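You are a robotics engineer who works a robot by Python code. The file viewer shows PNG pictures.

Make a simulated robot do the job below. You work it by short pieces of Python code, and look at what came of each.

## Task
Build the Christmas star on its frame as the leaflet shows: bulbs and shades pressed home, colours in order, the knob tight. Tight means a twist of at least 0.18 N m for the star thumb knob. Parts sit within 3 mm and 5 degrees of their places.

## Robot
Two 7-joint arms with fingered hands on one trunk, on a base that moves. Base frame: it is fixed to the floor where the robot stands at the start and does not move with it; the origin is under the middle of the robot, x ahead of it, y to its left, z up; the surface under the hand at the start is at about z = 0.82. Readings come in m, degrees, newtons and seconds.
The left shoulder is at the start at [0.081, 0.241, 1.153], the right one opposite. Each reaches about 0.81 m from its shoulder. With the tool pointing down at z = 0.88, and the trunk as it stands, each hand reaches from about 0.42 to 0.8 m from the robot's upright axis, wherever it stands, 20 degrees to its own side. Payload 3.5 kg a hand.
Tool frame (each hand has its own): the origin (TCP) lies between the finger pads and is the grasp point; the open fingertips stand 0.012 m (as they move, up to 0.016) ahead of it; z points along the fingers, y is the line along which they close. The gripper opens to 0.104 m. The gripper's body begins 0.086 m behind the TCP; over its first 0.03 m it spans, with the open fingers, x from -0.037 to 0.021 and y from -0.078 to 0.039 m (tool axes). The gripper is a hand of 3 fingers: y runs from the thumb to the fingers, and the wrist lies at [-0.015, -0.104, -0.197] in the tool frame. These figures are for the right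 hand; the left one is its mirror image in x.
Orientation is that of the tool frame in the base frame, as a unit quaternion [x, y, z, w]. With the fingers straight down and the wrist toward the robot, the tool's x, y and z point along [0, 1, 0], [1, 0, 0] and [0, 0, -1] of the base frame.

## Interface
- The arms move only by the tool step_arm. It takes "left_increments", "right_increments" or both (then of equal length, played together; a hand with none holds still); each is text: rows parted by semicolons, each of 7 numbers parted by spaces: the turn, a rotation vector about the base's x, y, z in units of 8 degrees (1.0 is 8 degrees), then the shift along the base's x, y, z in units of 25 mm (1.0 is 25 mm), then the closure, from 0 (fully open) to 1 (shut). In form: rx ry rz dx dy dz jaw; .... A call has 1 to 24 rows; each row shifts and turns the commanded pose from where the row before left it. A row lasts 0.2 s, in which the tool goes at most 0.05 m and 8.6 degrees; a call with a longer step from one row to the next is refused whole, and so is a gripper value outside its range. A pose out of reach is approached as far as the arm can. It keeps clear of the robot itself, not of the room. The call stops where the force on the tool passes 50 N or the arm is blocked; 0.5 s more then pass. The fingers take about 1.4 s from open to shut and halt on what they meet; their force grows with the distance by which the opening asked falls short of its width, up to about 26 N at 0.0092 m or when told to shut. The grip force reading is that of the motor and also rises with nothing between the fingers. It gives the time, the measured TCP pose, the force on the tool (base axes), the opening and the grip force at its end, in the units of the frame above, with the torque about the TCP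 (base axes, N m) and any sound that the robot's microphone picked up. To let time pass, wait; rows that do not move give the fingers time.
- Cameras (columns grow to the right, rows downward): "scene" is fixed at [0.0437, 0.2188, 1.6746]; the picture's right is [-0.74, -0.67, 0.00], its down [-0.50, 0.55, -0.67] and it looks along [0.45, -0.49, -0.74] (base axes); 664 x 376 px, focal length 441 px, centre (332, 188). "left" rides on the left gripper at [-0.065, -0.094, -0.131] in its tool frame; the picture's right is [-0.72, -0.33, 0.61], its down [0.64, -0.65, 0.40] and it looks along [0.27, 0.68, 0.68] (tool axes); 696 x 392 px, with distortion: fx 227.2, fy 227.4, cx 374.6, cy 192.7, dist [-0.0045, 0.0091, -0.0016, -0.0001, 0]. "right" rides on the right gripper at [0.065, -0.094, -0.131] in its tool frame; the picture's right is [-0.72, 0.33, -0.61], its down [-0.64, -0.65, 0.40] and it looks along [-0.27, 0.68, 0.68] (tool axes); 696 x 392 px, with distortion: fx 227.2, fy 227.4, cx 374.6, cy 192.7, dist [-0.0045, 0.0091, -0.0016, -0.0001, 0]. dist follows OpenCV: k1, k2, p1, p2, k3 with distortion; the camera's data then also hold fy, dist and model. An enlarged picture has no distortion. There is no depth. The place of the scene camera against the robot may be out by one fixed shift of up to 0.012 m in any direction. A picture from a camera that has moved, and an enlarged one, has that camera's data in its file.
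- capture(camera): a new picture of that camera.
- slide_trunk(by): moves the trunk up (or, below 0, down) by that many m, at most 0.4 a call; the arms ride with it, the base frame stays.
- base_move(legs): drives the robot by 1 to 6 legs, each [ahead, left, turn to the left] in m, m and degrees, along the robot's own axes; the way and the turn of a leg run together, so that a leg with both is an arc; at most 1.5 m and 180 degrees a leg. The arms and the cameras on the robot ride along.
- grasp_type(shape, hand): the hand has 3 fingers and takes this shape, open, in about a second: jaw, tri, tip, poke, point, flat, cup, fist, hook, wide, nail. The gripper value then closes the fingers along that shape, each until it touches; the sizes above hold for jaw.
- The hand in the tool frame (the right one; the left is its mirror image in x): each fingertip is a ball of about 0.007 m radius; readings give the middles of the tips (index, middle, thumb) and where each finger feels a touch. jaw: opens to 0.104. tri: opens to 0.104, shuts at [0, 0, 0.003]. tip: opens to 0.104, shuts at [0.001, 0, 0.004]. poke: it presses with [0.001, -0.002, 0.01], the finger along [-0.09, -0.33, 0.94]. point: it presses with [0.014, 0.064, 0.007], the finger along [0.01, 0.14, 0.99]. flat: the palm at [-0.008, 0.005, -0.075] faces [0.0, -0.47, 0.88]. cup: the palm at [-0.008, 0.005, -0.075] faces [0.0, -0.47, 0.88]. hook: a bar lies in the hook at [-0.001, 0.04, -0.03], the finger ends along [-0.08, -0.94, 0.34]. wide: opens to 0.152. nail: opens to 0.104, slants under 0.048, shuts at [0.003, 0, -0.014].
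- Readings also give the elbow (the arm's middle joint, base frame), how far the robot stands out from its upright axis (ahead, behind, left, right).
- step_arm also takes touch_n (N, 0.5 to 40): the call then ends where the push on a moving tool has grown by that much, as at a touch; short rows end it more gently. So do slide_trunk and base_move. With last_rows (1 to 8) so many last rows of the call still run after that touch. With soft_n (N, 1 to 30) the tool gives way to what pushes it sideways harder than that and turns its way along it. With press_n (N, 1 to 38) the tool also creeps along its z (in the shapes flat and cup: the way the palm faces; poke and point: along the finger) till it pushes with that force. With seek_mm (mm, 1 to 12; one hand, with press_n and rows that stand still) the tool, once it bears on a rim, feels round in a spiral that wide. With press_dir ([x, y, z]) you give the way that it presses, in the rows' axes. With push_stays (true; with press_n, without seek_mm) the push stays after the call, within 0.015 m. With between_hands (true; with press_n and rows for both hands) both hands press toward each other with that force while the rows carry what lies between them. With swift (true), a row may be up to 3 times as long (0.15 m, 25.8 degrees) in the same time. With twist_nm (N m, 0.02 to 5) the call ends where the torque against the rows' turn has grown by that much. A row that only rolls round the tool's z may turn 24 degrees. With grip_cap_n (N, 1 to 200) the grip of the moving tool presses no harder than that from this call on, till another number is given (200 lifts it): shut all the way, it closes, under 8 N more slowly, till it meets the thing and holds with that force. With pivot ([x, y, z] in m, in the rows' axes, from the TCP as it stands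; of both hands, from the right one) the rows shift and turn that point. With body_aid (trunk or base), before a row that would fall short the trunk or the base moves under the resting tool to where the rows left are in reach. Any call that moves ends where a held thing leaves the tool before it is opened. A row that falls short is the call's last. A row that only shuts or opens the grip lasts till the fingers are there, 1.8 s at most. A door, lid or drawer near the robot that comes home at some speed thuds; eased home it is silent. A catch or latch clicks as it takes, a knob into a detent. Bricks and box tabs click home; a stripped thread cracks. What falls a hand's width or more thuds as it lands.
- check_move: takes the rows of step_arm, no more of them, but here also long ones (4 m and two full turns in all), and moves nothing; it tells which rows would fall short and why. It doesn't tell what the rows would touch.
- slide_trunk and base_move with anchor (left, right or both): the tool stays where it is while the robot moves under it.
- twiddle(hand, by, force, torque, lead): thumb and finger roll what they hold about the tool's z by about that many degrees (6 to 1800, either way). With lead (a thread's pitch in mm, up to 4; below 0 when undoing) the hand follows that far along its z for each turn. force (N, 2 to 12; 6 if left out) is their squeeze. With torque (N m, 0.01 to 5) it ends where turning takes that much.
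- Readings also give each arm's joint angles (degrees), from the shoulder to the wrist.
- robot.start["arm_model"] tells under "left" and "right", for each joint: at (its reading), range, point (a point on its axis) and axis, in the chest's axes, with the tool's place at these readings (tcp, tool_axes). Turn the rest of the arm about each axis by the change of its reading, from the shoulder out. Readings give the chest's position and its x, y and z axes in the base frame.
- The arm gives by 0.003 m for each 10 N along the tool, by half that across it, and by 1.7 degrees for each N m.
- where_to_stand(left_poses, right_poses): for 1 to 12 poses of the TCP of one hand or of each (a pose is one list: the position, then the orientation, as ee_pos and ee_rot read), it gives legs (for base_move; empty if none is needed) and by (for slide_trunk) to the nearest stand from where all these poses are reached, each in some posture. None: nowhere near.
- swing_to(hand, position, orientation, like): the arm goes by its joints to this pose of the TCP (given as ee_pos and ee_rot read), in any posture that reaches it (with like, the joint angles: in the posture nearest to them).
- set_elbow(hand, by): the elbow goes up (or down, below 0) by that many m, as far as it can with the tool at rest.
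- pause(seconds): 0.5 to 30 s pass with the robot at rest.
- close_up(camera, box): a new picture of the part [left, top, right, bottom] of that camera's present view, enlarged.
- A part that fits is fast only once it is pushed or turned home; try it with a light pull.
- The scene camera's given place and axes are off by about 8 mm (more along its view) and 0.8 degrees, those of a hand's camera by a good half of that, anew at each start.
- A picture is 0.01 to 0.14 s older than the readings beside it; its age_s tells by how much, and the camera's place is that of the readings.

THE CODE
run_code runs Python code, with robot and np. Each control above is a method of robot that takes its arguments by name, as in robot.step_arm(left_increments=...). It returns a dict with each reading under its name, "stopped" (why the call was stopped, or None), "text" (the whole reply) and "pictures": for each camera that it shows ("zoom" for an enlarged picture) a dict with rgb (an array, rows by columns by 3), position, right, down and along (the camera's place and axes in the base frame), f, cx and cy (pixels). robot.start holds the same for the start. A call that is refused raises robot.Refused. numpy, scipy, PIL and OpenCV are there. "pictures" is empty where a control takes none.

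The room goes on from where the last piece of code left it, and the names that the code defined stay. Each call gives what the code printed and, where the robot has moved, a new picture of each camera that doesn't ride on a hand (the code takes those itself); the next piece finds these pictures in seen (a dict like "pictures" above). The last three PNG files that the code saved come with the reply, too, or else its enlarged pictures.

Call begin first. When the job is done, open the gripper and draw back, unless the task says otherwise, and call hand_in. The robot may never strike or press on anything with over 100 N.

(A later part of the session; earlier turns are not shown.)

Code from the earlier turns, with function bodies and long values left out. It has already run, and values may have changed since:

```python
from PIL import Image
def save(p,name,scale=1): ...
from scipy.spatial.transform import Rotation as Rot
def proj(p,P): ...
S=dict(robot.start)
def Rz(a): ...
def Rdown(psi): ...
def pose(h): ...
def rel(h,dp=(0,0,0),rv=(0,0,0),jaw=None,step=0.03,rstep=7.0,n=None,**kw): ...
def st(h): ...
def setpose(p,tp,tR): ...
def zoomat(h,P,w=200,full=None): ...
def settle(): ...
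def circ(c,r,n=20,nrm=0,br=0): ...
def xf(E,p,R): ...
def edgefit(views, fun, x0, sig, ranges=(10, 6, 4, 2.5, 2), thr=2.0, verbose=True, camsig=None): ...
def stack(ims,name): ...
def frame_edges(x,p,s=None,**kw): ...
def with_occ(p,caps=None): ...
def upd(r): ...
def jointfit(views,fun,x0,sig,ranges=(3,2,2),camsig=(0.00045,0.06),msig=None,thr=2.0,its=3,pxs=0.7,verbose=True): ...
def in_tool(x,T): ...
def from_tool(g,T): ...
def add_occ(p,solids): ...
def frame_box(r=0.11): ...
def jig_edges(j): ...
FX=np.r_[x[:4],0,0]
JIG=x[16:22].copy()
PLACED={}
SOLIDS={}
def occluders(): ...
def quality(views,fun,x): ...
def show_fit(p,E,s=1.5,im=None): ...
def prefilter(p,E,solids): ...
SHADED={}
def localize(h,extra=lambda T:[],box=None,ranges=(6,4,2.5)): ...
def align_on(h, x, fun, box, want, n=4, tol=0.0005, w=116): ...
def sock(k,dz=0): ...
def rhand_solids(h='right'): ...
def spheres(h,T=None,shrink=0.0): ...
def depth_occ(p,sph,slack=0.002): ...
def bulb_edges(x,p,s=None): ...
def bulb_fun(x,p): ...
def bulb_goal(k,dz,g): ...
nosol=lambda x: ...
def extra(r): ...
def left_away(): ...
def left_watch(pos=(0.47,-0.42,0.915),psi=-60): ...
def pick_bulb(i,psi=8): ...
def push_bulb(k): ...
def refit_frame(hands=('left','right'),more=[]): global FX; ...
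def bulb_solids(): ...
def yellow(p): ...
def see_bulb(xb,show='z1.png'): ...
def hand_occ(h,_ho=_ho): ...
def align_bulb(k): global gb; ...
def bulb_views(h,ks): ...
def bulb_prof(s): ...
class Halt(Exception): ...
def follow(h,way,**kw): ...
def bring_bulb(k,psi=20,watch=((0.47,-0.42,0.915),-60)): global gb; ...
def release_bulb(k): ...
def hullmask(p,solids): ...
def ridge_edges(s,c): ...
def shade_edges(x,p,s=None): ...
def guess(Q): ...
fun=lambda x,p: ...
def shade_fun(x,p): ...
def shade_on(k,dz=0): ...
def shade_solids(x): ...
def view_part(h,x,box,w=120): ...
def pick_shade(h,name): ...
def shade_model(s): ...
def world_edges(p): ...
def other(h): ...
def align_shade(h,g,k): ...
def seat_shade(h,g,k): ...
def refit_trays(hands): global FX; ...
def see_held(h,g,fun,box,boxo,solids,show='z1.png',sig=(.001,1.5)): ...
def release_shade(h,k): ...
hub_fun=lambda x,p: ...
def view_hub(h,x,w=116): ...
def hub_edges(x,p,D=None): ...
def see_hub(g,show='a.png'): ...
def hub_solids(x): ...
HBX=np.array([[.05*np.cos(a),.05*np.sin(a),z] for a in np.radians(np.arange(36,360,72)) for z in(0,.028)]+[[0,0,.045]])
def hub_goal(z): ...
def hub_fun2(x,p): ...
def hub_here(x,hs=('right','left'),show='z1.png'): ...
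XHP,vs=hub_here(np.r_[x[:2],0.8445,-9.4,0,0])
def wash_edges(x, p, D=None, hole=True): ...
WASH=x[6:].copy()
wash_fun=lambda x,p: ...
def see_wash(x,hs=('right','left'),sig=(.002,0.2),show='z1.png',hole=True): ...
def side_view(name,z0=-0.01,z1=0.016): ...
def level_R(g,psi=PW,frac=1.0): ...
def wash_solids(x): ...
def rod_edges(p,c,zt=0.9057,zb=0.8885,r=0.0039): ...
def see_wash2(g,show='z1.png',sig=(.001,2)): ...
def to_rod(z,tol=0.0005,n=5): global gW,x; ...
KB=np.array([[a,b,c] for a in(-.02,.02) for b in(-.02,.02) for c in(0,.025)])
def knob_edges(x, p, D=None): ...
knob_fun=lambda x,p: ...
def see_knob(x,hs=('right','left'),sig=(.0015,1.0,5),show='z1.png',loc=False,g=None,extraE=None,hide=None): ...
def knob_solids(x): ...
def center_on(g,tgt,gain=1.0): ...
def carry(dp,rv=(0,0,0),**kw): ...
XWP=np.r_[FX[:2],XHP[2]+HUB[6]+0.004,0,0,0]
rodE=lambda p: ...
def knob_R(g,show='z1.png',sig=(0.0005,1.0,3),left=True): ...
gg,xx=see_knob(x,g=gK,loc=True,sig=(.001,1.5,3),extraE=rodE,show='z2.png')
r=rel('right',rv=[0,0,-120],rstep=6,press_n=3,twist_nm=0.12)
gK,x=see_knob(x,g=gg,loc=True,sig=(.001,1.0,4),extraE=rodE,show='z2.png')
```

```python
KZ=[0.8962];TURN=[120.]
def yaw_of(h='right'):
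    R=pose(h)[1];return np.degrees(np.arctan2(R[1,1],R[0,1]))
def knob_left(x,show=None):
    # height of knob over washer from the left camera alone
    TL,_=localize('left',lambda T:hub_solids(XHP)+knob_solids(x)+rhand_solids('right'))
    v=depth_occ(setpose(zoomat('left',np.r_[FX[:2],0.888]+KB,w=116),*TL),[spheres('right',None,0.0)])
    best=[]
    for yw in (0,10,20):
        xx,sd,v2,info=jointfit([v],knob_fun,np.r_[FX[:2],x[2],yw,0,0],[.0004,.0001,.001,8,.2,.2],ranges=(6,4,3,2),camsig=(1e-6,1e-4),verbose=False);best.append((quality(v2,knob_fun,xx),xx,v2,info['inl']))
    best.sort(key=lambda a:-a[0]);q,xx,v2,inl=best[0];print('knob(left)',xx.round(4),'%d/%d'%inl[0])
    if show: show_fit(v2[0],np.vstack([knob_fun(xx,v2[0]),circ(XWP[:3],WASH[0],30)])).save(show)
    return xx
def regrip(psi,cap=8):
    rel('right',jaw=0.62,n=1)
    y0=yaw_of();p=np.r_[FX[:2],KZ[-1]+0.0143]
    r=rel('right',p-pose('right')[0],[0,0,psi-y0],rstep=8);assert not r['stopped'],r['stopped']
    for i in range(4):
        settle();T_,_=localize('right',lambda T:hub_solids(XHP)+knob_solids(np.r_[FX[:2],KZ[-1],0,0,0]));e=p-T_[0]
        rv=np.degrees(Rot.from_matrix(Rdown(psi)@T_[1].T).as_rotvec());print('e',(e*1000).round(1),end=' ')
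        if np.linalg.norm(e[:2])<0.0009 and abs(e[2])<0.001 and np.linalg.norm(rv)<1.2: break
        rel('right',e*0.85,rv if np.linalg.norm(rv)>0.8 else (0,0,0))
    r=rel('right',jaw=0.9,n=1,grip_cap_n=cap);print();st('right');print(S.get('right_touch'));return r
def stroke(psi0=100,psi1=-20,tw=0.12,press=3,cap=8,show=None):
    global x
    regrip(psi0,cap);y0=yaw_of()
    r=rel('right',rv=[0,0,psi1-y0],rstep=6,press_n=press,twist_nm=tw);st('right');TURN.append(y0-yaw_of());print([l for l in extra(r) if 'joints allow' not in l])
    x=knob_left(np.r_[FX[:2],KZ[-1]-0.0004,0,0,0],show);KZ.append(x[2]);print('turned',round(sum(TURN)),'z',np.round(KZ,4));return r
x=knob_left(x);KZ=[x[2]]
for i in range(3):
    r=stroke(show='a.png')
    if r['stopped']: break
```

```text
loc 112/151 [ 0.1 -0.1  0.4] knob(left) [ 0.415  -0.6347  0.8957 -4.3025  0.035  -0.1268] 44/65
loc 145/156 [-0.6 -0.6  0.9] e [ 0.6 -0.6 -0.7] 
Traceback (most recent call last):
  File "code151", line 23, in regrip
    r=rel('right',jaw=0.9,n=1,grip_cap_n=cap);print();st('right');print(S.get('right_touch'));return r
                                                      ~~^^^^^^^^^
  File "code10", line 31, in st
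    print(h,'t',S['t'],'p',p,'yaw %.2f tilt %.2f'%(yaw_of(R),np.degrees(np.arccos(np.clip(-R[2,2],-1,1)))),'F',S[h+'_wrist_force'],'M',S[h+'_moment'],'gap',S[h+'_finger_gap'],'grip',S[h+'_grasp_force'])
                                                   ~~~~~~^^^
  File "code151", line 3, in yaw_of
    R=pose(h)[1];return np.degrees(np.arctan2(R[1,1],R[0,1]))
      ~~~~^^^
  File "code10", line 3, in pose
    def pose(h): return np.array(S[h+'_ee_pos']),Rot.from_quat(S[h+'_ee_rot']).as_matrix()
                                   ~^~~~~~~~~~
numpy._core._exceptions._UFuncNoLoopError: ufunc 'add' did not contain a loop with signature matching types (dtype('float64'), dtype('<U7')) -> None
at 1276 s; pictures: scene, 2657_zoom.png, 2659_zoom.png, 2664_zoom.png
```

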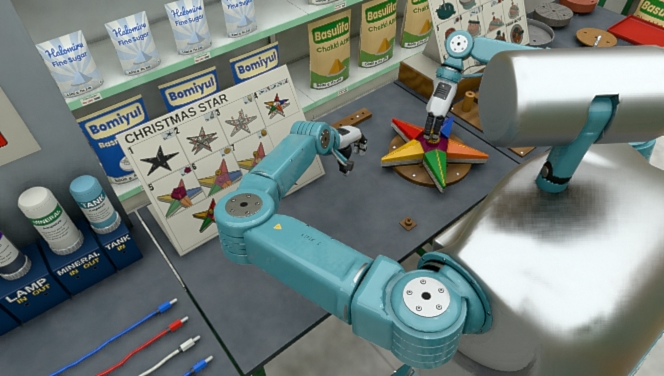

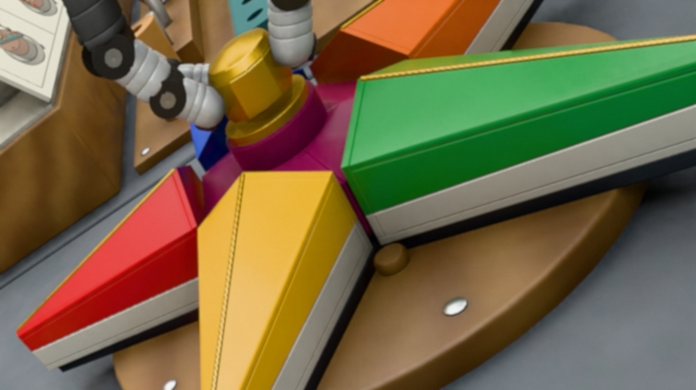

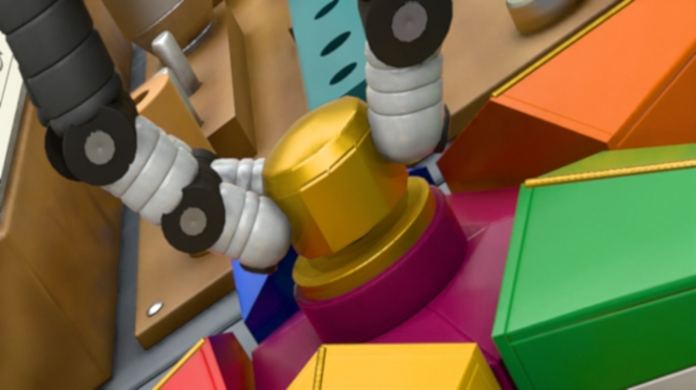

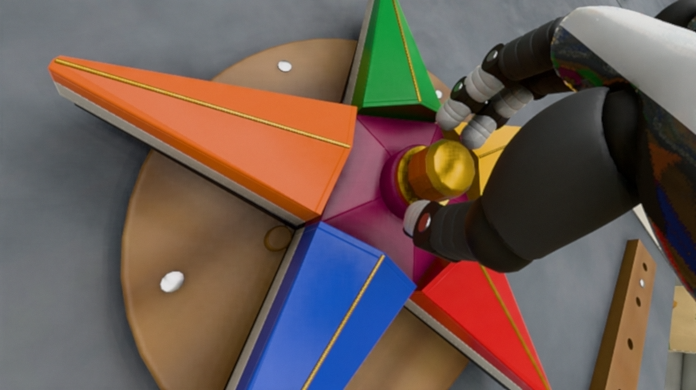

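```python
def yaw_of(h='right'):
    R=pose(h)[1] if isinstance(h,str) else h;return np.degrees(np.arctan2(R[1,1],R[0,1]))
def turn(psi1=-20,tw=0.12,press=3,show=None,rstep=6):
    global x
    y0=yaw_of();r=rel('right',rv=[0,0,psi1-y0],rstep=rstep,press_n=press,twist_nm=tw);st('right');TURN.append(y0-yaw_of());print([l for l in extra(r) if 'joints allow' not in l])
    x=knob_left(np.r_[FX[:2],KZ[-1]-0.0004,0,0,0],show);KZ.append(x[2]);print('turned',round(sum(TURN)),'z',np.round(KZ,4));return r
st('right');print(S.get('right_touch'))
r=turn()
for i in range(2):
    if r['stopped']: break
    regrip(100);r=turn(show='a.png')
```

```text
right t 1275.8 p [ 0.4143 -0.6337  0.9083] yaw 99.64 tilt 0.23 F [1.1, -1.5, 0.0] M [-0.02, -0.01, 0.01] gap 0.023 grip 8.1
[[0.0058, 0.0122, 0.0041], [-0.0065, 0.0128, 0.0031], [0.0003, -0.0134, 0.0014]]
right t 1280.2 p [ 0.4146 -0.6348  0.908 ] yaw -20.11 tilt 0.26 F [0.4, -1.5, 2.6] M [-0.02, -0.02, 0.0] gap 0.0223 grip 7.7
[]
loc 99/149 [ 0.4 -0.4  0.7] knob(left) [ 0.4149 -0.6347  0.8952 23.2973  0.1261 -0.028 ] 39/66
turned 240 z [0.8957 0.8952]
loc 134/154 [-0.8 -1.1 -0.5] e [-0.9  0.9  0.3] loc 132/154 [-1.2 -0.6  0.2] e [-0.2  0.1  0.4] 
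right t 1287.7 p [ 0.4169 -0.6341  0.9085] yaw 99.98 tilt 0.41 F [-0.3, -0.4, -0.1] M [0.01, -0.02, -0.01] gap 0.0218 grip 7.9
[[0.0066, 0.0133, 0.0049], [-0.0061, 0.0124, 0.0032], [-0.0003, -0.0132, 0.002]]
right t 1292.1 p [ 0.4151 -0.6338  0.9069] yaw -19.95 tilt 0.36 F [-2.8, -0.6, 3.0] M [0.06, 0.02, 0.08] gap 0.0223 grip 8.0
[]
loc 102/148 [ 0.2 -0.5  0.9] knob(left) [ 0.415  -0.6347  0.8948 -3.3989  0.0661 -0.1184] 37/65
turned 360 z [0.8957 0.8952 0.8948]
loc 128/151 [-0.6 -0.9  0.3] e [-0.9  1.1  1.8] loc 130/152 [-0.4 -0.7 -0.1] e [-0.3  0.4 -0.4] 
right t 1300.4 p [ 0.4156 -0.6341  0.9091] yaw 100.10 tilt 0.49 F [0.4, 0.9, 0.0] M [-0.01, -0.03, 0.03] gap 0.0203 grip 7.8
[[0.0064, 0.0122, 0.0041], [-0.006, 0.012, 0.0046], [0.0004, -0.0131, 0.0029]]
right t 1305.0 p [ 0.4168 -0.6348  0.9078] yaw -20.11 tilt 0.32 F [-0.4, 0.2, 2.1] M [0.02, -0.01, 0.04] gap 0.0192 grip 8.0
[]
loc 104/150 [-0.1 -0.4  0.7] knob(left) [ 0.4151 -0.6347  0.8946 -2.1741  0.1223 -0.1103] 44/66
turned 480 z [0.8957 0.8952 0.8948 0.8946]
at 1305 s; pictures: scene, a.png
```

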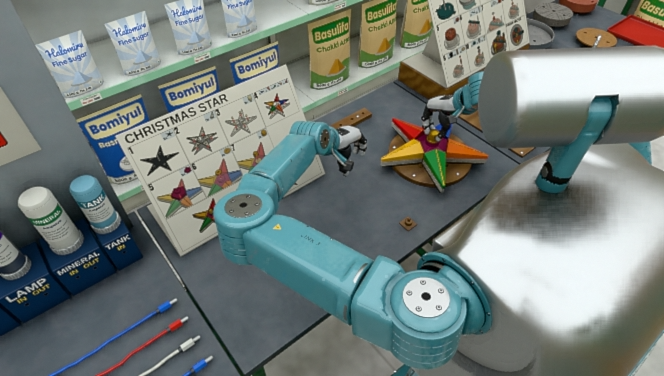

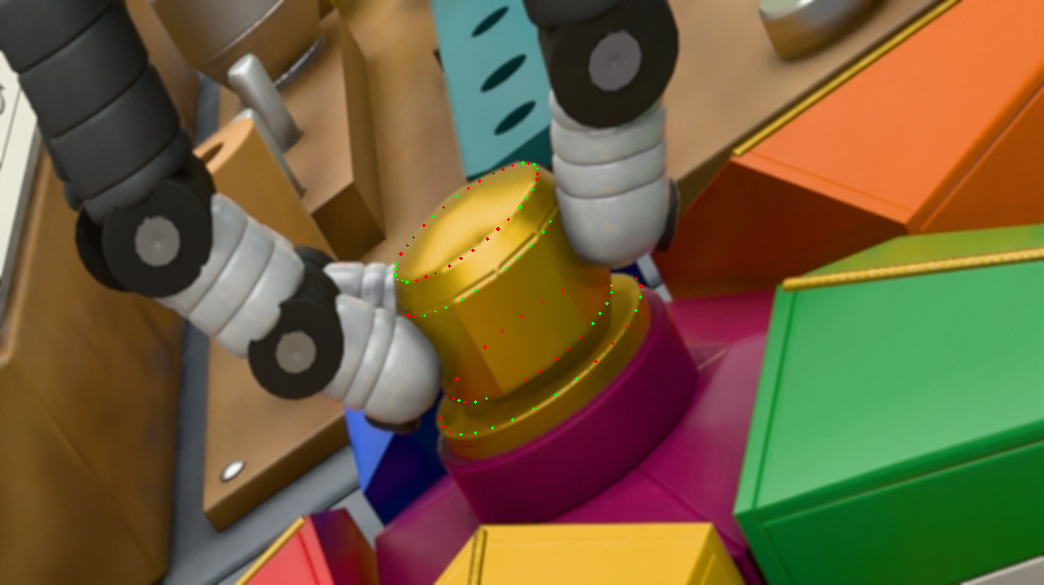

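```python
for i in range(5):
    regrip(100);r=turn(show='a.png')
    if r['stopped'] or 'heard' in r['text']: break
```

```text
loc 131/149 [-1.2 -0.3  0.6] e [1.4 0.5 1. ] loc 134/150 [-1.6  0.1 -0.2] e [ 0.6  1.3 -1.2] loc 135/153 [-0.3 -0.9  0.8] e [ 0.5 -0.1  1.1] loc 136/152 [-1.2 -0.1  0.4] e [-0.2  0.7 -0.1] 
right t 1314.6 p [ 0.4164 -0.6353  0.9082] yaw 99.87 tilt 0.11 F [0.2, -0.8, 1.3] M [-0.02, 0.03, -0.01] gap 0.0222 grip 7.9
[[0.0061, 0.0147, 0.0044], [-0.0064, 0.0138, 0.004], [0.0006, -0.0115, 0.0029]]
right t 1319.0 p [ 0.4171 -0.6341  0.908 ] yaw -19.79 tilt 0.34 F [0.4, 1.3, 2.8] M [0.0, 0.0, 0.03] gap 0.0214 grip 8.0
[]
loc 100/148 [-0.2  0.1  0.3] knob(left) [ 4.15000e-01 -6.34700e-01  8.94100e-01  2.41779e+01  6.29000e-02
  4.80000e-03] 41/63
turned 600 z [0.8957 0.8952 0.8948 0.8946 0.8941]
loc 130/151 [-1.6 -0.4  0.2] e [ 1.6  0.7 -1. ] loc 130/152 [-1.9  0.   0.8] e [-0.6 -0.   0.1] 
right t 1326.3 p [ 0.4176 -0.6354  0.9066] yaw 99.64 tilt 0.11 F [-0.1, -2.7, 0.3] M [-0.01, 0.0, 0.02] gap 0.026 grip 8.4
[[0.0048, 0.0139, 0.0028], [-0.0065, 0.0128, 0.0026], [0.0007, -0.0119, 0.0018]]
right t 1330.7 p [ 0.4156 -0.6341  0.9047] yaw -19.54 tilt 0.58 F [-3.2, 0.2, 2.8] M [-0.01, 0.0, 0.03] gap 0.0235 grip 8.5
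[]
loc 98/145 [-0.2  0.2  0.3] knob(left) [ 0.4154 -0.6347  0.8937  4.9487 -0.0148 -0.0567] 41/67
turned 719 z [0.8957 0.8952 0.8948 0.8946 0.8941 0.8937]
loc 130/153 [-1.3 -0.7  0.6] e [-0.4 -0.1  0.3] 
right t 1337.8 p [ 0.4169 -0.6341  0.9069] yaw 99.64 tilt 0.26 F [-0.4, -1.6, 0.2] M [-0.02, -0.02, 0.05] gap 0.022 grip 7.8
[[0.0057, 0.0129, 0.004], [-0.0071, 0.0124, 0.0048], [0.0007, -0.0131, 0.0034]]
right t 1342.3 p [ 0.4155 -0.634   0.9049] yaw -20.11 tilt 0.58 F [-0.6, 0.9, 2.5] M [-0.01, 0.01, 0.03] gap 0.022 grip 8.3
[]
loc 97/146 [-0.3  0.1  0.4] knob(left) [ 0.4152 -0.6347  0.8932  1.0158  0.1013 -0.0699] 42/65
turned 838 z [0.8957 0.8952 0.8948 0.8946 0.8941 0.8937 0.8932]
loc 129/150 [-1.  -0.6  0.5] e [-1.3  1.3 -0. ] loc 132/150 [-2.1 -0.4  0.3] e [-0.6  0.5 -0. ] 
right t 1349.7 p [ 0.4162 -0.6352  0.9066] yaw 100.10 tilt 0.41 F [-0.1, -2.0, -0.3] M [0.01, 0.01, 0.04] gap 0.0249 grip 7.9
[[0.0053, 0.0144, 0.0027], [-0.0072, 0.0124, 0.0032], [0.0012, -0.0136, 0.0017]]
right t 1354.3 p [ 0.4163 -0.6343  0.905 ] yaw -20.04 tilt 0.47 F [-2.7, 1.7, 2.4] M [-0.01, 0.01, 0.01] gap 0.0203 grip 8.2
[]
loc 97/145 [-0.2  0.1  0.4] knob(left) [ 0.4152 -0.6347  0.8929  0.8261  0.1253 -0.1054] 43/66
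turned 959 z [0.8957 0.8952 0.8948 0.8946 0.8941 0.8937 0.8932 0.8929]
loc 127/150 [-0.4 -0.4  0.2] e [ 1.6  1.1 -0.3] loc 129/150 [-0.8  0.7  0.3] e [ 0.8  0.4 -0.4] loc 132/151 [-1.4 -1.1  0.2] e [-0.5 -0.1 -0.2] 
right t 1362.6 p [ 0.4165 -0.6353  0.9059] yaw 100.10 tilt 0.34 F [0.7, -0.9, 0.0] M [0.01, 0.01, 0.04] gap 0.0237 grip 7.7
[[0.0053, 0.0143, 0.0042], [-0.0067, 0.0128, 0.0026], [0.0002, -0.0127, 0.0022]]
right t 1367.3 p [ 0.4158 -0.6345  0.9049] yaw -20.52 tilt 0.36 F [-2.4, 1.2, 2.1] M [0.02, -0.03, 0.04] gap 0.022 grip 8.1
[]
loc 95/146 [-0.4  0.1  0.4] knob(left) [ 0.4152 -0.6347  0.8925  1.2033  0.1076 -0.087 ] 43/68
turned 1079 z [0.8957 0.8952 0.8948 0.8946 0.8941 0.8937 0.8932 0.8929 0.8925]
at 1367 s; pictures: scene, a.png
```

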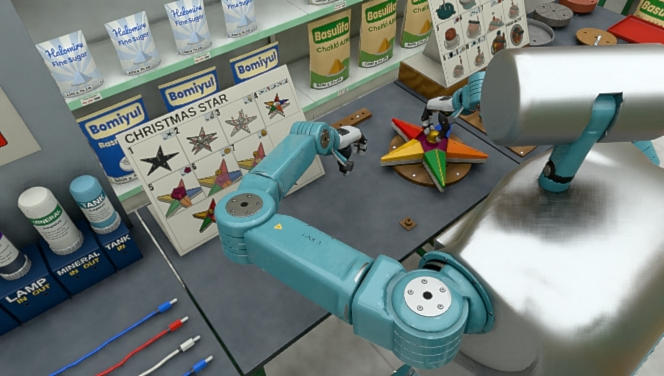

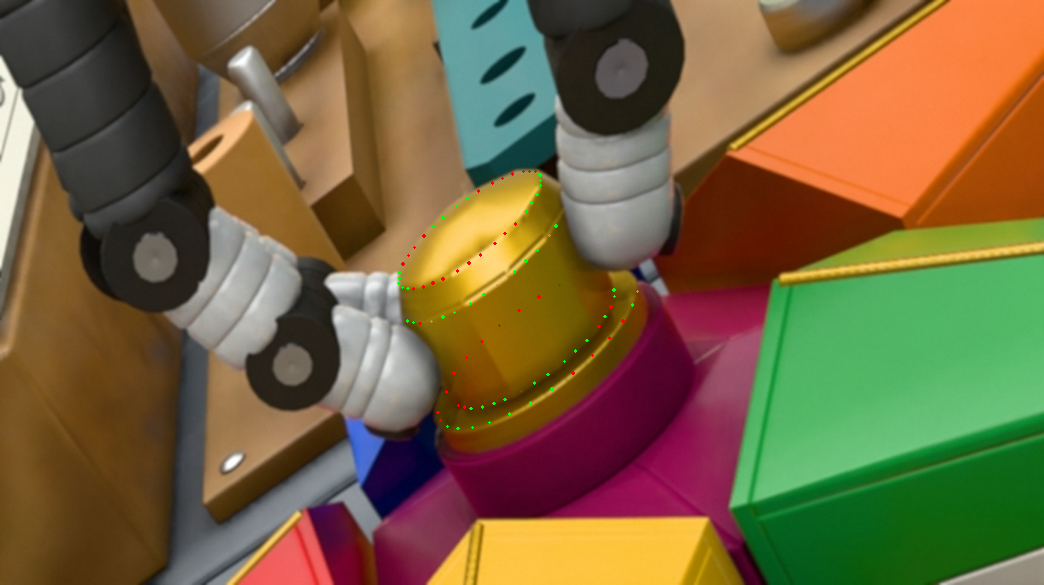

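```python
def turn2(psi1=-20,tw=0.12,show=None,rstep=5):
    global x
    y0=yaw_of();r=rel('right',[0,0,-0.00125*(y0-psi1)/360],[0,0,psi1-y0],rstep=rstep,twist_nm=tw);st('right');TURN.append(y0-yaw_of());print([l for l in extra(r) if 'joints allow' not in l])
    x=knob_left(np.r_[FX[:2],KZ[-1]-0.0003,0,0,0],show);KZ.append(x[2]);print('turned',round(sum(TURN)),'z',np.round(KZ[-4:],4));return r
for i in range(4):
    regrip(100);r=turn2(show='a.png')
    if r['stopped'] or 'heard' in r['text']: break
```

```text
loc 132/151 [-1.5 -0.3  0.5] e [ 1.8 -0.1 -0.4] loc 131/152 [-1.2 -0.8  0.6] e [ 0.4 -0.1 -0.3] 
right t 1374.9 p [ 0.4171 -0.6346  0.9057] yaw 100.44 tilt 0.41 F [0.6, -2.8, -0.7] M [-0.02, 0.0, 0.04] gap 0.0227 grip 8.1
[[0.0051, 0.0127, 0.002], [-0.0053, 0.0127, 0.0036], [0.0009, -0.0129, 0.0029]]
right t 1380.5 p [ 0.4166 -0.6335  0.9068] yaw -20.46 tilt 0.41 F [-2.5, 2.7, 0.2] M [0.0, -0.01, 0.0] gap 0.0217 grip 7.6
[]
loc 96/147 [ 0.1 -0.   0.3] knob(left) [ 0.4151 -0.6347  0.892  29.1013  0.1077 -0.0534] 46/69
turned 1200 z [0.8932 0.8929 0.8925 0.892 ]
loc 118/147 [-1.  -0.3  0.1] e [1.8 2.  0.8] loc 124/152 [-1.3  0.2  0.3] e [-0.1  0.3 -0.8] 
right t 1388.5 p [ 0.417  -0.6352  0.9065] yaw 100.33 tilt 0.49 F [-1.2, -2.0, 0.2] M [-0.01, 0.01, 0.01] gap 0.0218 grip 4.8
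[[0.0061, 0.0134, 0.0047], [-0.0059, 0.0125, 0.004], [0.001, -0.0131, 0.0022]]
right t 1394.4 p [ 0.4171 -0.6342  0.9079] yaw -20.04 tilt 0.58 F [-0.7, -0.1, -1.1] M [-0.03, -0.03, 0.02] gap 0.0203 grip 8.3
[]
loc 97/148 [ 0.1 -0.1  0.2] knob(left) [ 0.4151 -0.6347  0.8918  4.6892 -0.0169 -0.2037] 39/68
turned 1321 z [0.8929 0.8925 0.892  0.8918]
loc 120/154 [-1.5 -0.5  0.3] e [ 1.5 -2.  -1.7] loc 128/151 [-1.5 -0.   1. ] e [ 0.5 -0.7 -0.1] 
right t 1402.8 p [ 0.4164 -0.6339  0.9053] yaw 99.87 tilt 0.51 F [-0.3, -2.0, 0.4] M [0.0, 0.03, 0.03] gap 0.0262 grip 6.7
[[0.0058, 0.0127, 0.0033], [-0.0056, 0.0129, 0.0029], [0.0012, -0.0143, 0.0016]]
right t 1408.4 p [ 0.416  -0.6369  0.9053] yaw -20.11 tilt 0.41 F [-3.3, -3.5, 0.7] M [-0.03, 0.01, 0.11] gap 0.0214 grip 8.2
[]
loc 68/144 [-0.6 -2.4  0.3] knob(left) [ 4.15800e-01 -6.34700e-01  8.90500e-01  1.92522e+01  1.81000e-02
 -6.57000e-02] 45/68
turned 1440 z [0.8925 0.892  0.8918 0.8905]
loc 136/155 [-1.9 -0.6  0.1] e [ 0.1 -2.8 -0.8] loc 128/152 [-1.3 -0.4  0.8] e [ 0.2  0.1 -0.8] 
right t 1416.9 p [ 0.4166 -0.6342  0.9043] yaw 99.87 tilt 0.11 F [0.6, -0.4, 0.7] M [0.01, -0.01, 0.0] gap 0.0222 grip 7.9
[[0.0056, 0.0123, 0.0035], [-0.0066, 0.0134, 0.0042], [-0.0008, -0.0138, 0.003]]
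STOP stopped in row 6 (right hand): the torque grew by the amount asked; the commanded pose is now the measured one
right t 1419.2 p [ 0.4161 -0.6342  0.9045] yaw 73.90 tilt 0.58 F [0.2, -0.2, -0.2] M [-0.01, 0.01, 0.11] gap 0.0212 grip 8.3
['stopped in row 6 (right hand): the torque grew by the amount asked; the commanded pose is now the measured one']
loc 71/150 [-0.6 -2.1  0.4] knob(left) [ 4.14900e-01 -6.34700e-01  8.90300e-01  2.44068e+01 -2.85000e-02
  1.25000e-02] 5/10
turned 1466 z [0.892  0.8918 0.8905 0.8903]
at 1419 s; pictures: scene, a.png
```

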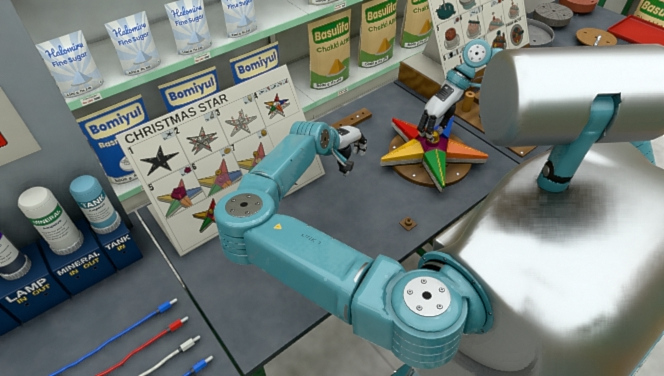

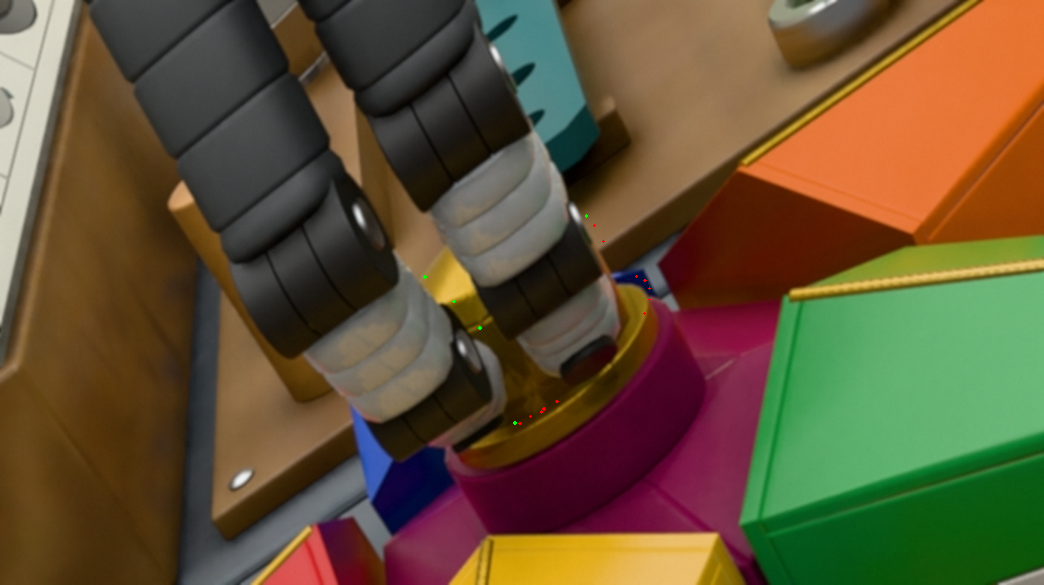

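```python
def torque(n=8):
    M=[];F=[]
    for i in range(n):
        upd(robot.pause(seconds=0.5));M.append(S['right_moment']);F.append(S['right_wrist_force'])
    M=np.array(M);print('Mz %.3f +- %.3f'%(M[:,2].mean(),M[:,2].std()/np.sqrt(n)),M[:,2],'F',np.mean(F,0).round(1),'yaw %.1f'%yaw_of(),'grip',S['right_grasp_force'],S.get('right_touch'));return M[:,2].mean()
torque()
def star_pose(hs=('right','left'),show='z3.png'):
    views=[]
    for h in hs:
        v=with_occ(zoomat(h,frame_box(0.13)));v=add_occ(v,hub_solids(XHP)+knob_solids(np.r_[FX[:2],0.891,0,0,0])+(rhand_solids('right') if h=='left' else []))
        E=world_edges(v);J=prefilter(v,jig_edges(JIG),occluders());v['_J']=J;v['_S']=E[len(J):-len(frame_edges(FX,v,arms=[],sock=[])[16:])];views.append(v)
    c=np.r_[FX[:2],0]
    fun=lambda x,p:np.vstack([p['_J'],xf(xf(p['_S'],-c,np.eye(3)),c+x[:3],Rz(x[3]))])
    best=[]
    for a in(0,-1,-2,-3.5):
        xx,sd,vs,info=jointfit(views,fun,[0,0,0,a],[.001,.001,.0002,1.5],ranges=(6,4,3,2),camsig=(0.0007,0.08),verbose=False);best.append((quality(vs,fun,xx),xx,vs,info['inl']))
    best.sort(key=lambda a:-a[0]);q,xx,vs,inl=best[0];print('star moved',(xx[:3]*1000).round(2),'turn %.2f'%xx[3],[(int(a),int(b)) for a,b in inl])
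    stack([show_fit(p,fun(xx,p)) for p in vs],show);return xx
ds=star_pose()
```

```text
Mz 0.125 +- 0.003 [0.13 0.13 0.12 0.13 0.12 0.12 0.14 0.11] F [-0.6 -1.1  0. ] yaw 73.9 grip 8.3 [[0.0063, 0.0135, 0.0039], [-0.0071, 0.012, 0.0042], [0.0014, -0.0132, 0.0022]]
star moved [0.56 0.14 0.26] turn -0.55 [(119, 128), (146, 188)]
at 1423 s; pictures: scene, z3.png
```

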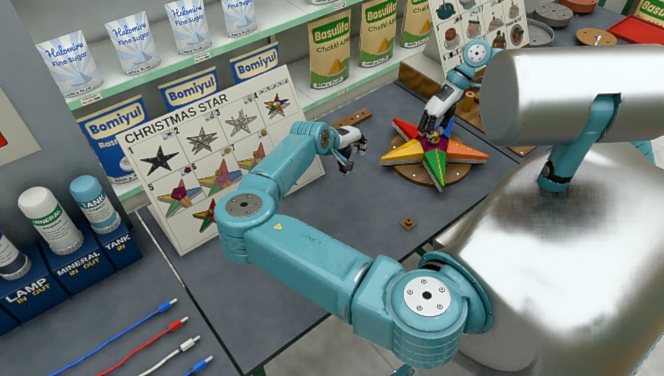

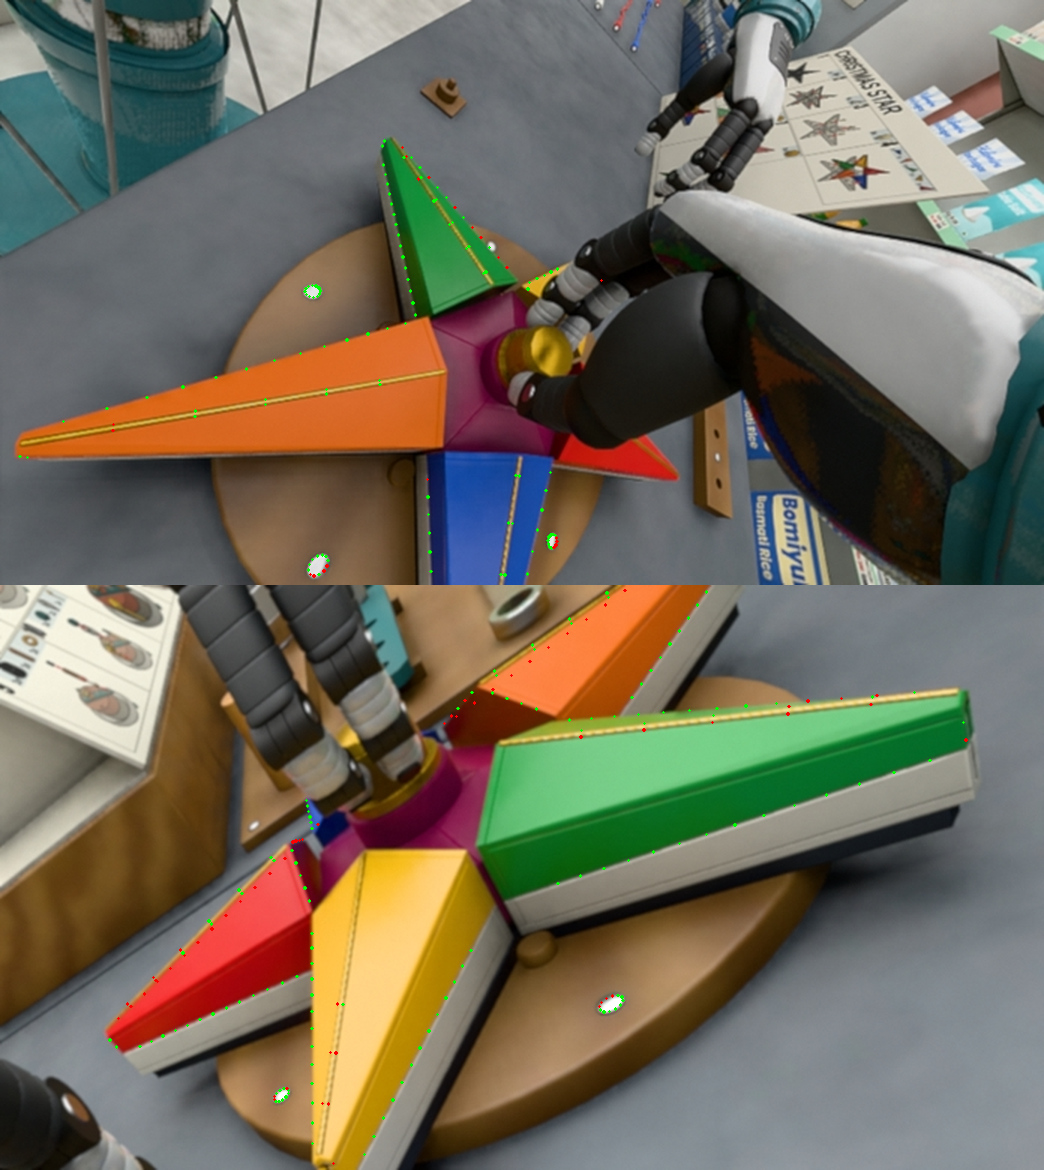

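```python
r=rel('right',jaw=1.0,n=1,grip_cap_n=16);st('right');print(extra(r)[1:]);m=torque(4)
log=[]
for i in range(8):
    r=rel('right',rv=[0,0,-5],rstep=2.5,twist_nm=0.12);print(r['stopped'],extra(r)[1:]);m=torque(4);log.append((yaw_of(),m))
    if m>0.235 or 'heard' in r['text']: break
save(zoomat('right',np.r_[FX[:2],0.891]+KB,w=116),'a.png',1.5)
```

```text
right t 1423.9 p [ 0.4159 -0.6342  0.9042] yaw 73.90 tilt 0.58 F [-1.8, -0.8, 0.5] M [0.04, -0.01, 0.08] gap 0.0211 grip 15.8
[]
Mz 0.087 +- 0.006 [0.07 0.08 0.1  0.1 ] F [-1.  -0.5  0.2] yaw 73.9 grip 16.5 [[0.0057, 0.0129, 0.0039], [-0.0071, 0.0124, 0.0031], [-0.0009, -0.0131, 0.0013]]
None []
Mz 0.135 +- 0.014 [0.16 0.09 0.13 0.16] F [-0.6 -0.6 -0.1] yaw 69.3 grip 15.6 [[0.0057, 0.0127, 0.0036], [-0.0067, 0.0118, 0.0042], [-0.0004, -0.0129, 0.0023]]
None []
Mz 0.133 +- 0.004 [0.12 0.13 0.14 0.14] F [ 0.2  0.2 -0.4] yaw 64.2 grip 16.3 [[0.006, 0.0131, 0.0041], [-0.006, 0.0118, 0.0031], [-0.0005, -0.0133, 0.0022]]
None []
Mz 0.160 +- 0.017 [0.2  0.18 0.11 0.15] F [-2.  -1.8  0.2] yaw 59.1 grip 15.5 [[0.0061, 0.0123, 0.0044], [-0.0083, 0.0119, 0.0042], [0.0016, -0.0132, 0.0026]]
None []
Mz 0.182 +- 0.010 [0.19 0.19 0.15 0.2 ] F [-3.2 -1.7  0.2] yaw 54.3 grip 16.2 [[0.0059, 0.0124, 0.0042], [-0.008, 0.0117, 0.004], [-0.001, -0.0136, 0.0016]]
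None []
Mz 0.172 +- 0.007 [0.15 0.17 0.18 0.19] F [-2.2 -1.8 -0.4] yaw 49.1 grip 16.4 [[0.0059, 0.012, 0.0042], [-0.008, 0.0115, 0.0044], [0.0003, -0.0135, 0.0026]]
None []
Mz 0.203 +- 0.008 [0.23 0.19 0.19 0.2 ] F [-2.  -1.3 -0.2] yaw 44.0 grip 16.1 [[0.0067, 0.0121, 0.0049], [-0.0078, 0.0125, 0.0047], [0.0007, -0.0143, 0.0023]]
None []
Mz 0.220 +- 0.005 [0.23 0.21 0.23 0.21] F [-0.8  0.2  0.1] yaw 39.3 grip 16.0 [[0.0058, 0.0126, 0.0039], [-0.0083, 0.0117, 0.0046], [0.0004, -0.0142, 0.0029]]
None []
Mz 0.233 +- 0.002 [0.23 0.23 0.23 0.24] F [-3.   0.8  0.5] yaw 34.3 grip 16.2 [[0.0064, 0.0116, 0.0036], [-0.0082, 0.0129, 0.0036], [-0.0002, -0.0145, 0.0036]]
at 1448 s; pictures: scene, a.png
```

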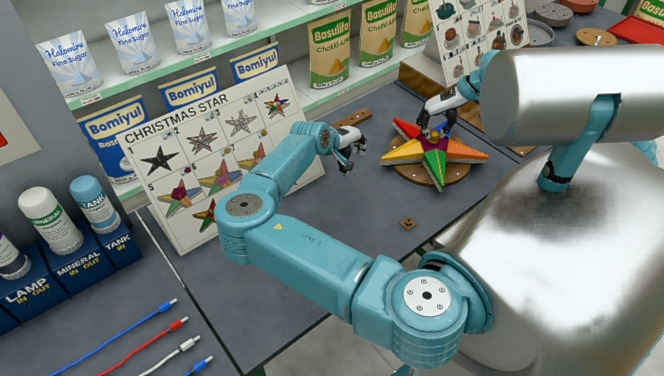

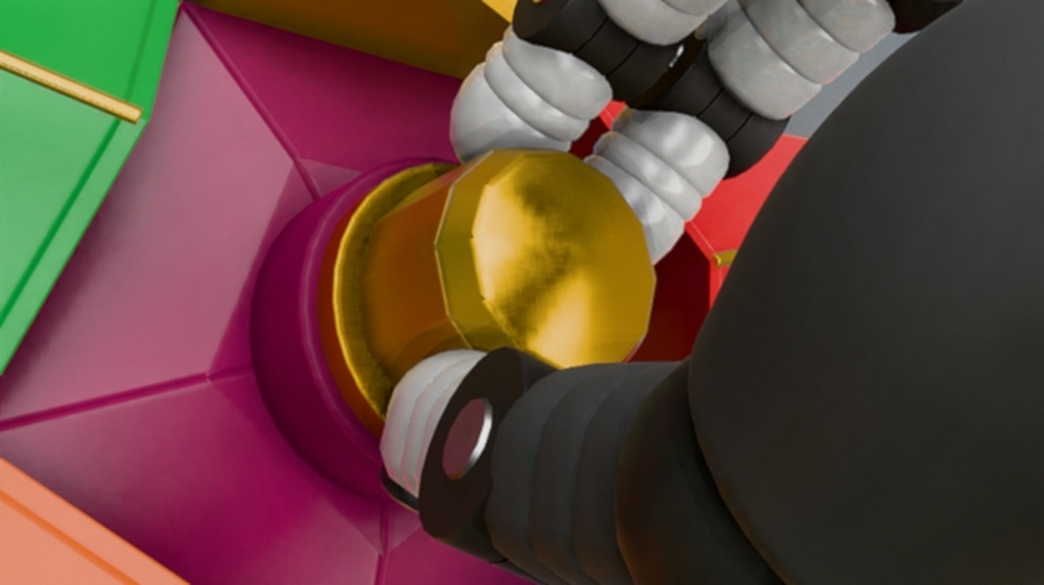

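```python
def knob_yaw(y0=None):
    v=depth_occ(zoomat('right',np.r_[FX[:2],0.891]+KB,w=116),[spheres('right',None,0.0005)]);pp,RR=v['T'];best=[]
    for yw in(0,7.5,15,22.5):
        x0=np.r_[pp[:2],0.891,yw,0,0];xx=edgefit([v],knob_fun,x0,[.001,.001,.001,5,.3,.3],ranges=(9,6,4,3,2),verbose=False)[0];best.append((quality([v],knob_fun,xx),xx))
    best.sort(key=lambda a:-a[0]);xx=best[0][1];print('knob yaw %.1f'%(xx[3]%30),[(round(b[0]),round(b[1][3]%30,1)) for b in best],xx[:3].round(4));return show_fit(v,knob_fun(xx,v))
ims=[knob_yaw()]
for i in range(3):
    r=rel('right',rv=[0,0,-5],rstep=2.5,twist_nm=0.12);print(r['stopped'],extra(r)[1:]);m=torque(6);im=knob_yaw()
    if m>0.255 or 'heard' in r['text']: break
stack(ims+[im],'a.png')
```

```text
knob yaw 29.1 [(33, np.float64(29.1)), (32, np.float64(29.8)), (32, np.float64(0.1)), (17, np.float64(15.1))] [ 0.4151 -0.6339  0.8912]
None []
Mz 0.235 +- 0.013 [0.29 0.25 0.19 0.24 0.22 0.22] F [-1.3  0.9 -0.3] yaw 29.2 grip 16.0 [[0.0062, 0.0128, 0.0037], [-0.0064, 0.0117, 0.004], [0.0001, -0.0138, 0.003]]
knob yaw 26.3 [(32, np.float64(26.3)), (31, np.float64(26.0)), (30, np.float64(25.8)), (29, np.float64(26.7))] [ 0.4158 -0.6341  0.8918]
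None []
Mz 0.260 +- 0.006 [0.25 0.25 0.27 0.27 0.28 0.24] F [-2.   1.5 -0. ] yaw 24.2 grip 16.1 [[0.0066, 0.0124, 0.0035], [-0.0065, 0.0133, 0.0039], [0.0006, -0.0136, 0.0029]]
knob yaw 21.0 [(36, np.float64(21.0)), (35, np.float64(22.1)), (34, np.float64(21.5)), (29, np.float64(26.4))] [ 0.4154 -0.6337  0.8915]
at 1456 s; pictures: scene, a.png
```

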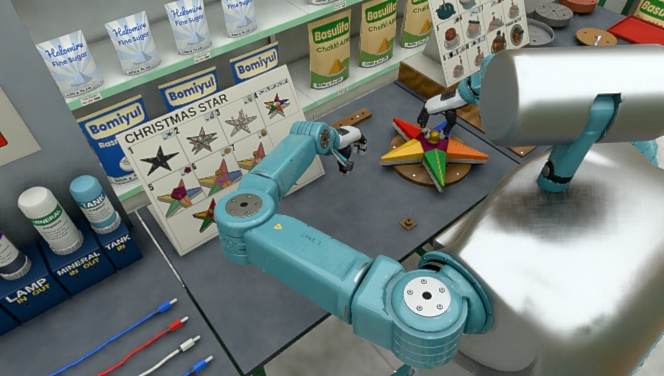

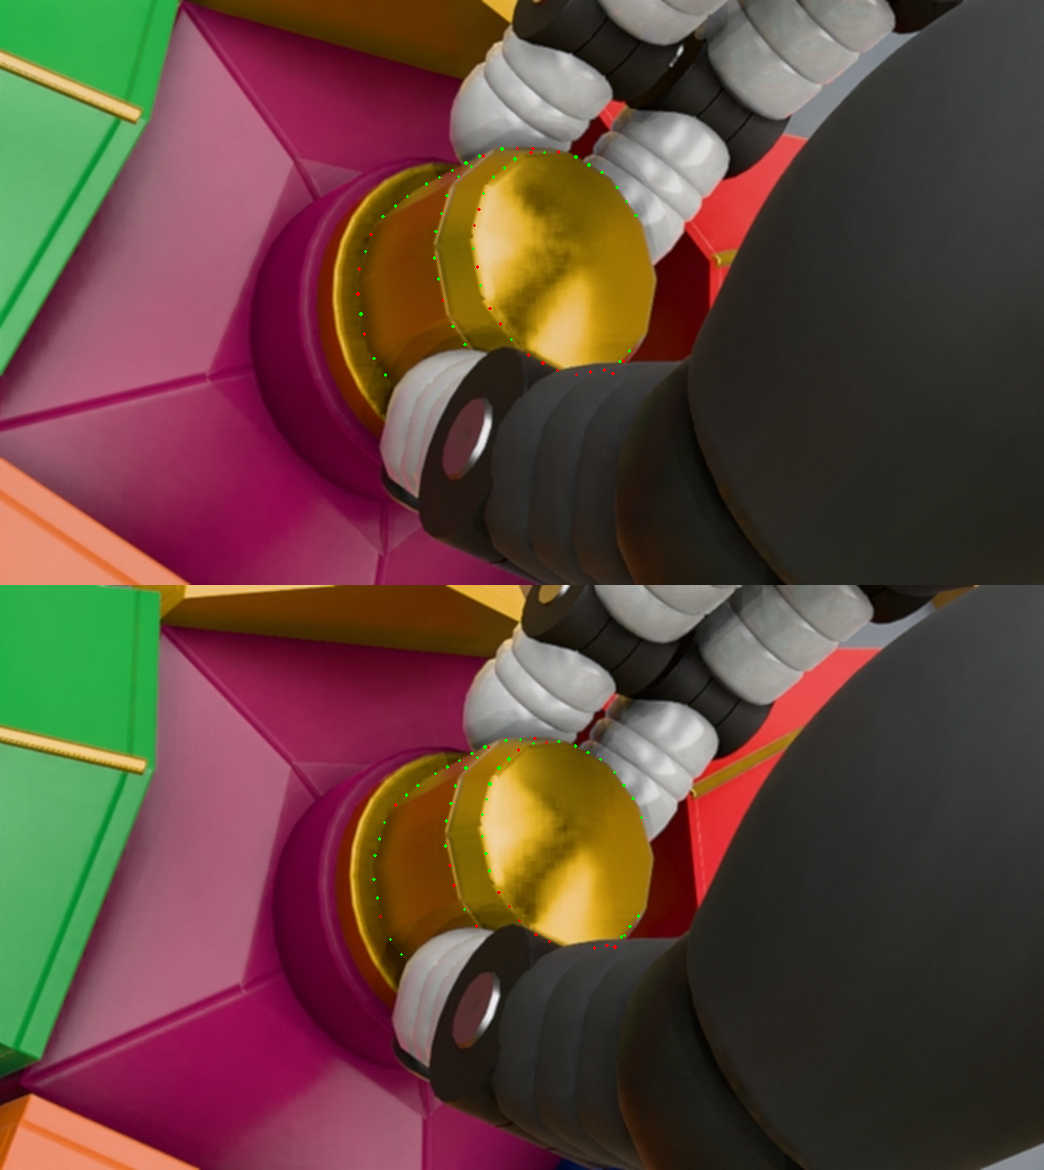

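```python
r=rel('right',jaw=0.58,n=1);settle();print(extra(r)[1:]);m0=torque(8);knob_yaw()
r=rel('right',[0,0,0.06],step=0.01,touch_n=4);st('right');print(extra(r)[1:])
ds=star_pose(show='a.png')
```

```text
[]
Mz 0.014 +- 0.008 [ 0.03  0.04 -0.03  0.02 -0.01  0.02  0.01  0.03] F [-0.2  0.  -0. ] yaw 23.8 grip 0.1 None
knob yaw 22.1 [(49, np.float64(22.1)), (49, np.float64(21.8)), (49, np.float64(21.7)), (47, np.float64(21.5))] [ 0.4148 -0.6338  0.8926]
right t 1465.3 p [ 0.4157 -0.6336  0.9654] yaw 23.83 tilt 0.32 F [-0.4, -0.1, 0.3] M [0.0, -0.02, 0.02] gap 0.0425 grip 0.1
[]
star moved [ 0.7  -0.2   0.11] turn -0.79 [(214, 221), (157, 197)]
at 1465 s; pictures: scene, a.png
```

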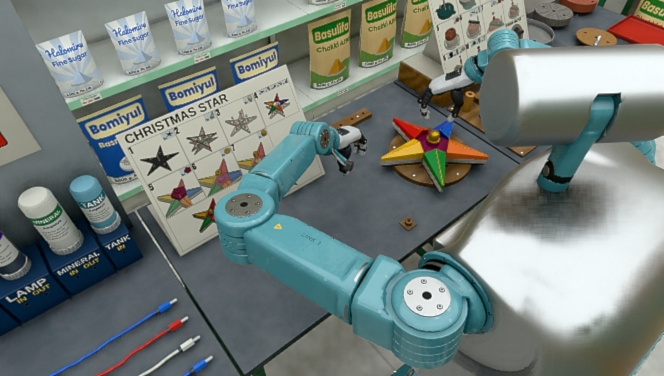

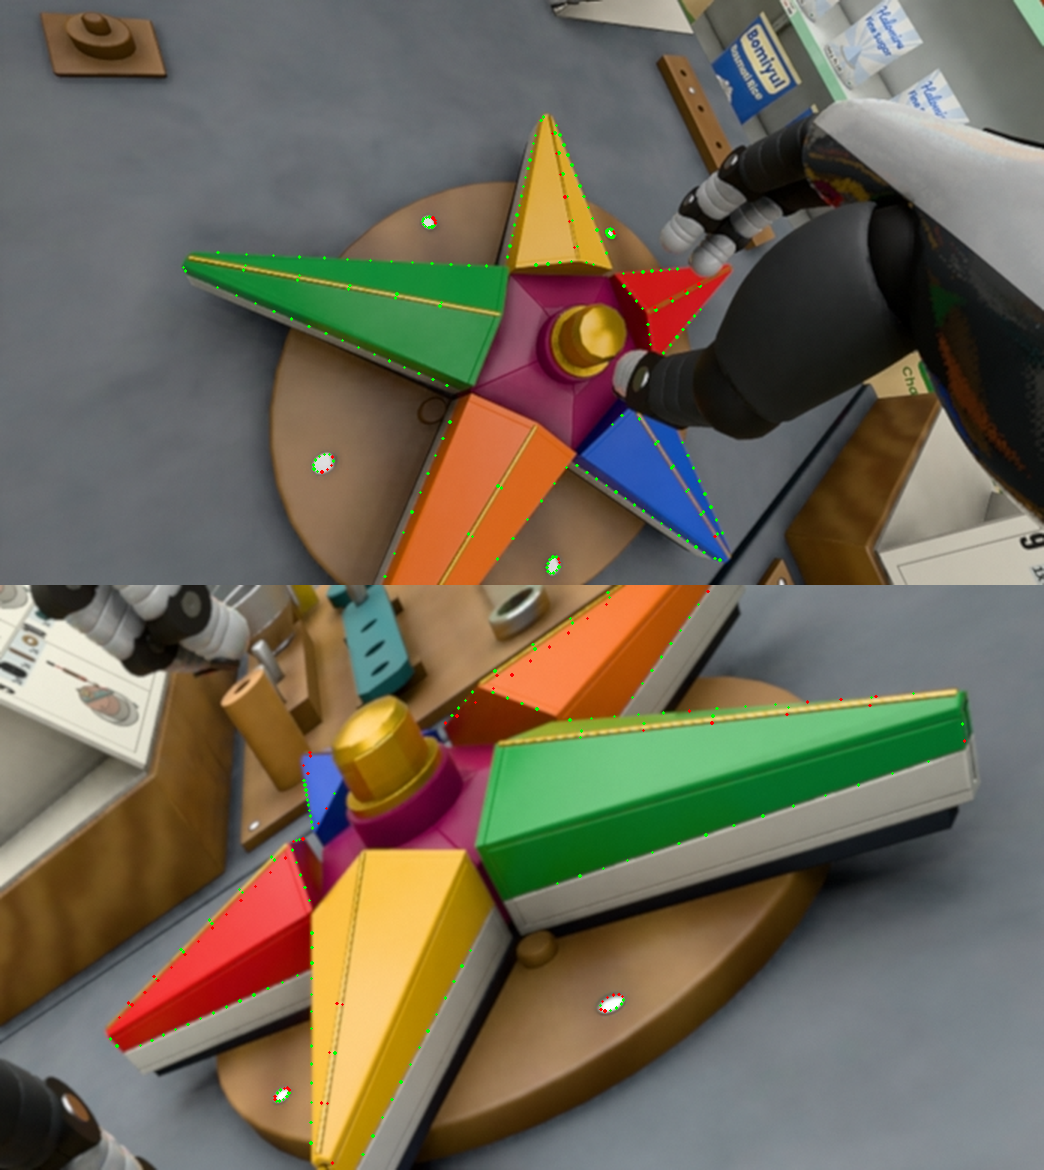

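```python
c=np.r_[FX[:2],0];Rs=Rz(ds[3])
for k in SHADED:
    for D in (SHADED,PLACED): D[k]=np.r_[(c+Rs@(D[k][:3]-c))[:2]+ds[:2],D[k][2],D[k][3]+ds[3],0,0]
    SOLIDS[k]=shade_solids(SHADED[k])
FX=np.r_[FX[:2]+ds[:2],FX[2],FX[3]+ds[3],0,0];XKP=np.r_[FX[:2],0.8915,22,0,0]
FV=[];HVW=[]
def grab(h):
    settle();T_,v=localize(h,lambda T:hub_solids(XHP)+knob_solids(XKP)+(rhand_solids('right') if h=='left' else []))
    FV.append(setpose(with_occ(zoomat(h,frame_box(0.15))),*T_));HVW.append(depth_occ(setpose(zoomat(h,XHP[:3]+HBX,w=116),*T_),[spheres('right')]))
grab('left');grab('right')
follow('left',[(np.array([0.47,-0.34,0.97]),Rdown(-55)),(np.array([0.42,-0.16,1.02]),Rdown(-45))])
for p,a in[((0.43,-0.66,0.975),100),((0.45,-0.62,0.975),150),((0.43,-0.66,0.975),60),((0.46,-0.63,0.975),-30)]:
    follow('right',[(np.array(p),Rdown(a))]);grab('right')
def hub_fun3(x,p):
    E=hub_fun2(x,p)
    if '_km' not in p: p['_km']=hullmask(p,knob_solids(XKP)+wash_solids(XWP))
    uv=proj(p,E[:,:3]);m=p['_km'];hid=m[np.clip(uv[:,1],0,m.shape[0]-1).astype(int),np.clip(uv[:,0],0,m.shape[1]-1).astype(int)]>0
    d=p['position']-E[:,:3];E[hid,6:9]=-d[hid]/np.linalg.norm(d[hid],axis=1)[:,None];return E
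best=[]
for dy in(0,-1.5,-3,-4.5):
    xx,sd,v2,info=jointfit(HVW,hub_fun3,np.r_[FX[:2],XHP[2],XHP[3]+dy,0,0],[.001,.001,.001,2,.5,.5],ranges=(6,4,3,2),camsig=(0.0003,0.03),verbose=False);best.append((quality(v2,hub_fun3,xx),xx,v2))
best.sort(key=lambda a:-a[0]);q,xx,v2=best[0];print();print('hub',xx.round(4),[(round(b[0]),round(b[1][3],1)) for b in best],'frame',FX.round(4))
stack([show_fit(p,hub_fun3(xx,p)) for p in (v2[2],v2[5])],'a.png')
stack([Image.fromarray(v['rgb']).resize((1044,588),Image.LANCZOS) for v in FV[2:4]],'b.png')
```

```text
loc 115/161 [-0.1 -0.   1.5] loc 192/210 [-0.2 -0.3  0.8] left q [124.8, 67.6, -101.6, 139.1, 81.5, -60.6, 41.0] elbow [0.2816, 0.192, 1.204]
right q [77.1, 48.8, -47.0, 75.2, 107.1, -107.1, -79.9] elbow [0.1958, -0.7665, 1.0858]
loc 184/198 [-0.1 -0.   0.2] right q [104.3, 32.8, -94.1, 57.2, 121.9, -115.5, -128.7] elbow [0.2716, -0.7057, 1.1693]
loc 190/218 [0.4 0.2 0.7] right q [107.7, 69.2, -96.7, 96.4, 119.6, -63.8, -48.9] elbow [0.1124, -0.8108, 1.1696]
loc 178/199 [ 0.1 -0.3 -0.2] right q [115.9, 57.4, -106.3, 119.7, 59.3, -79.5, 87.2] elbow [0.165, -0.7897, 1.2018]
loc 152/164 [0.5 0.3 0.4] 
hub [  0.4159  -0.6351   0.8443 -11.5807  -0.0287  -0.1705] [(136, np.float64(-11.6)), (136, np.float64(-11.6)), (136, np.float64(-11.6)), (135, np.float64(-11.6))] frame [  0.4159  -0.6349   0.8408 -10.5033   0.       0.    ]
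at 1483 s; pictures: scene, a.png, b.png
```

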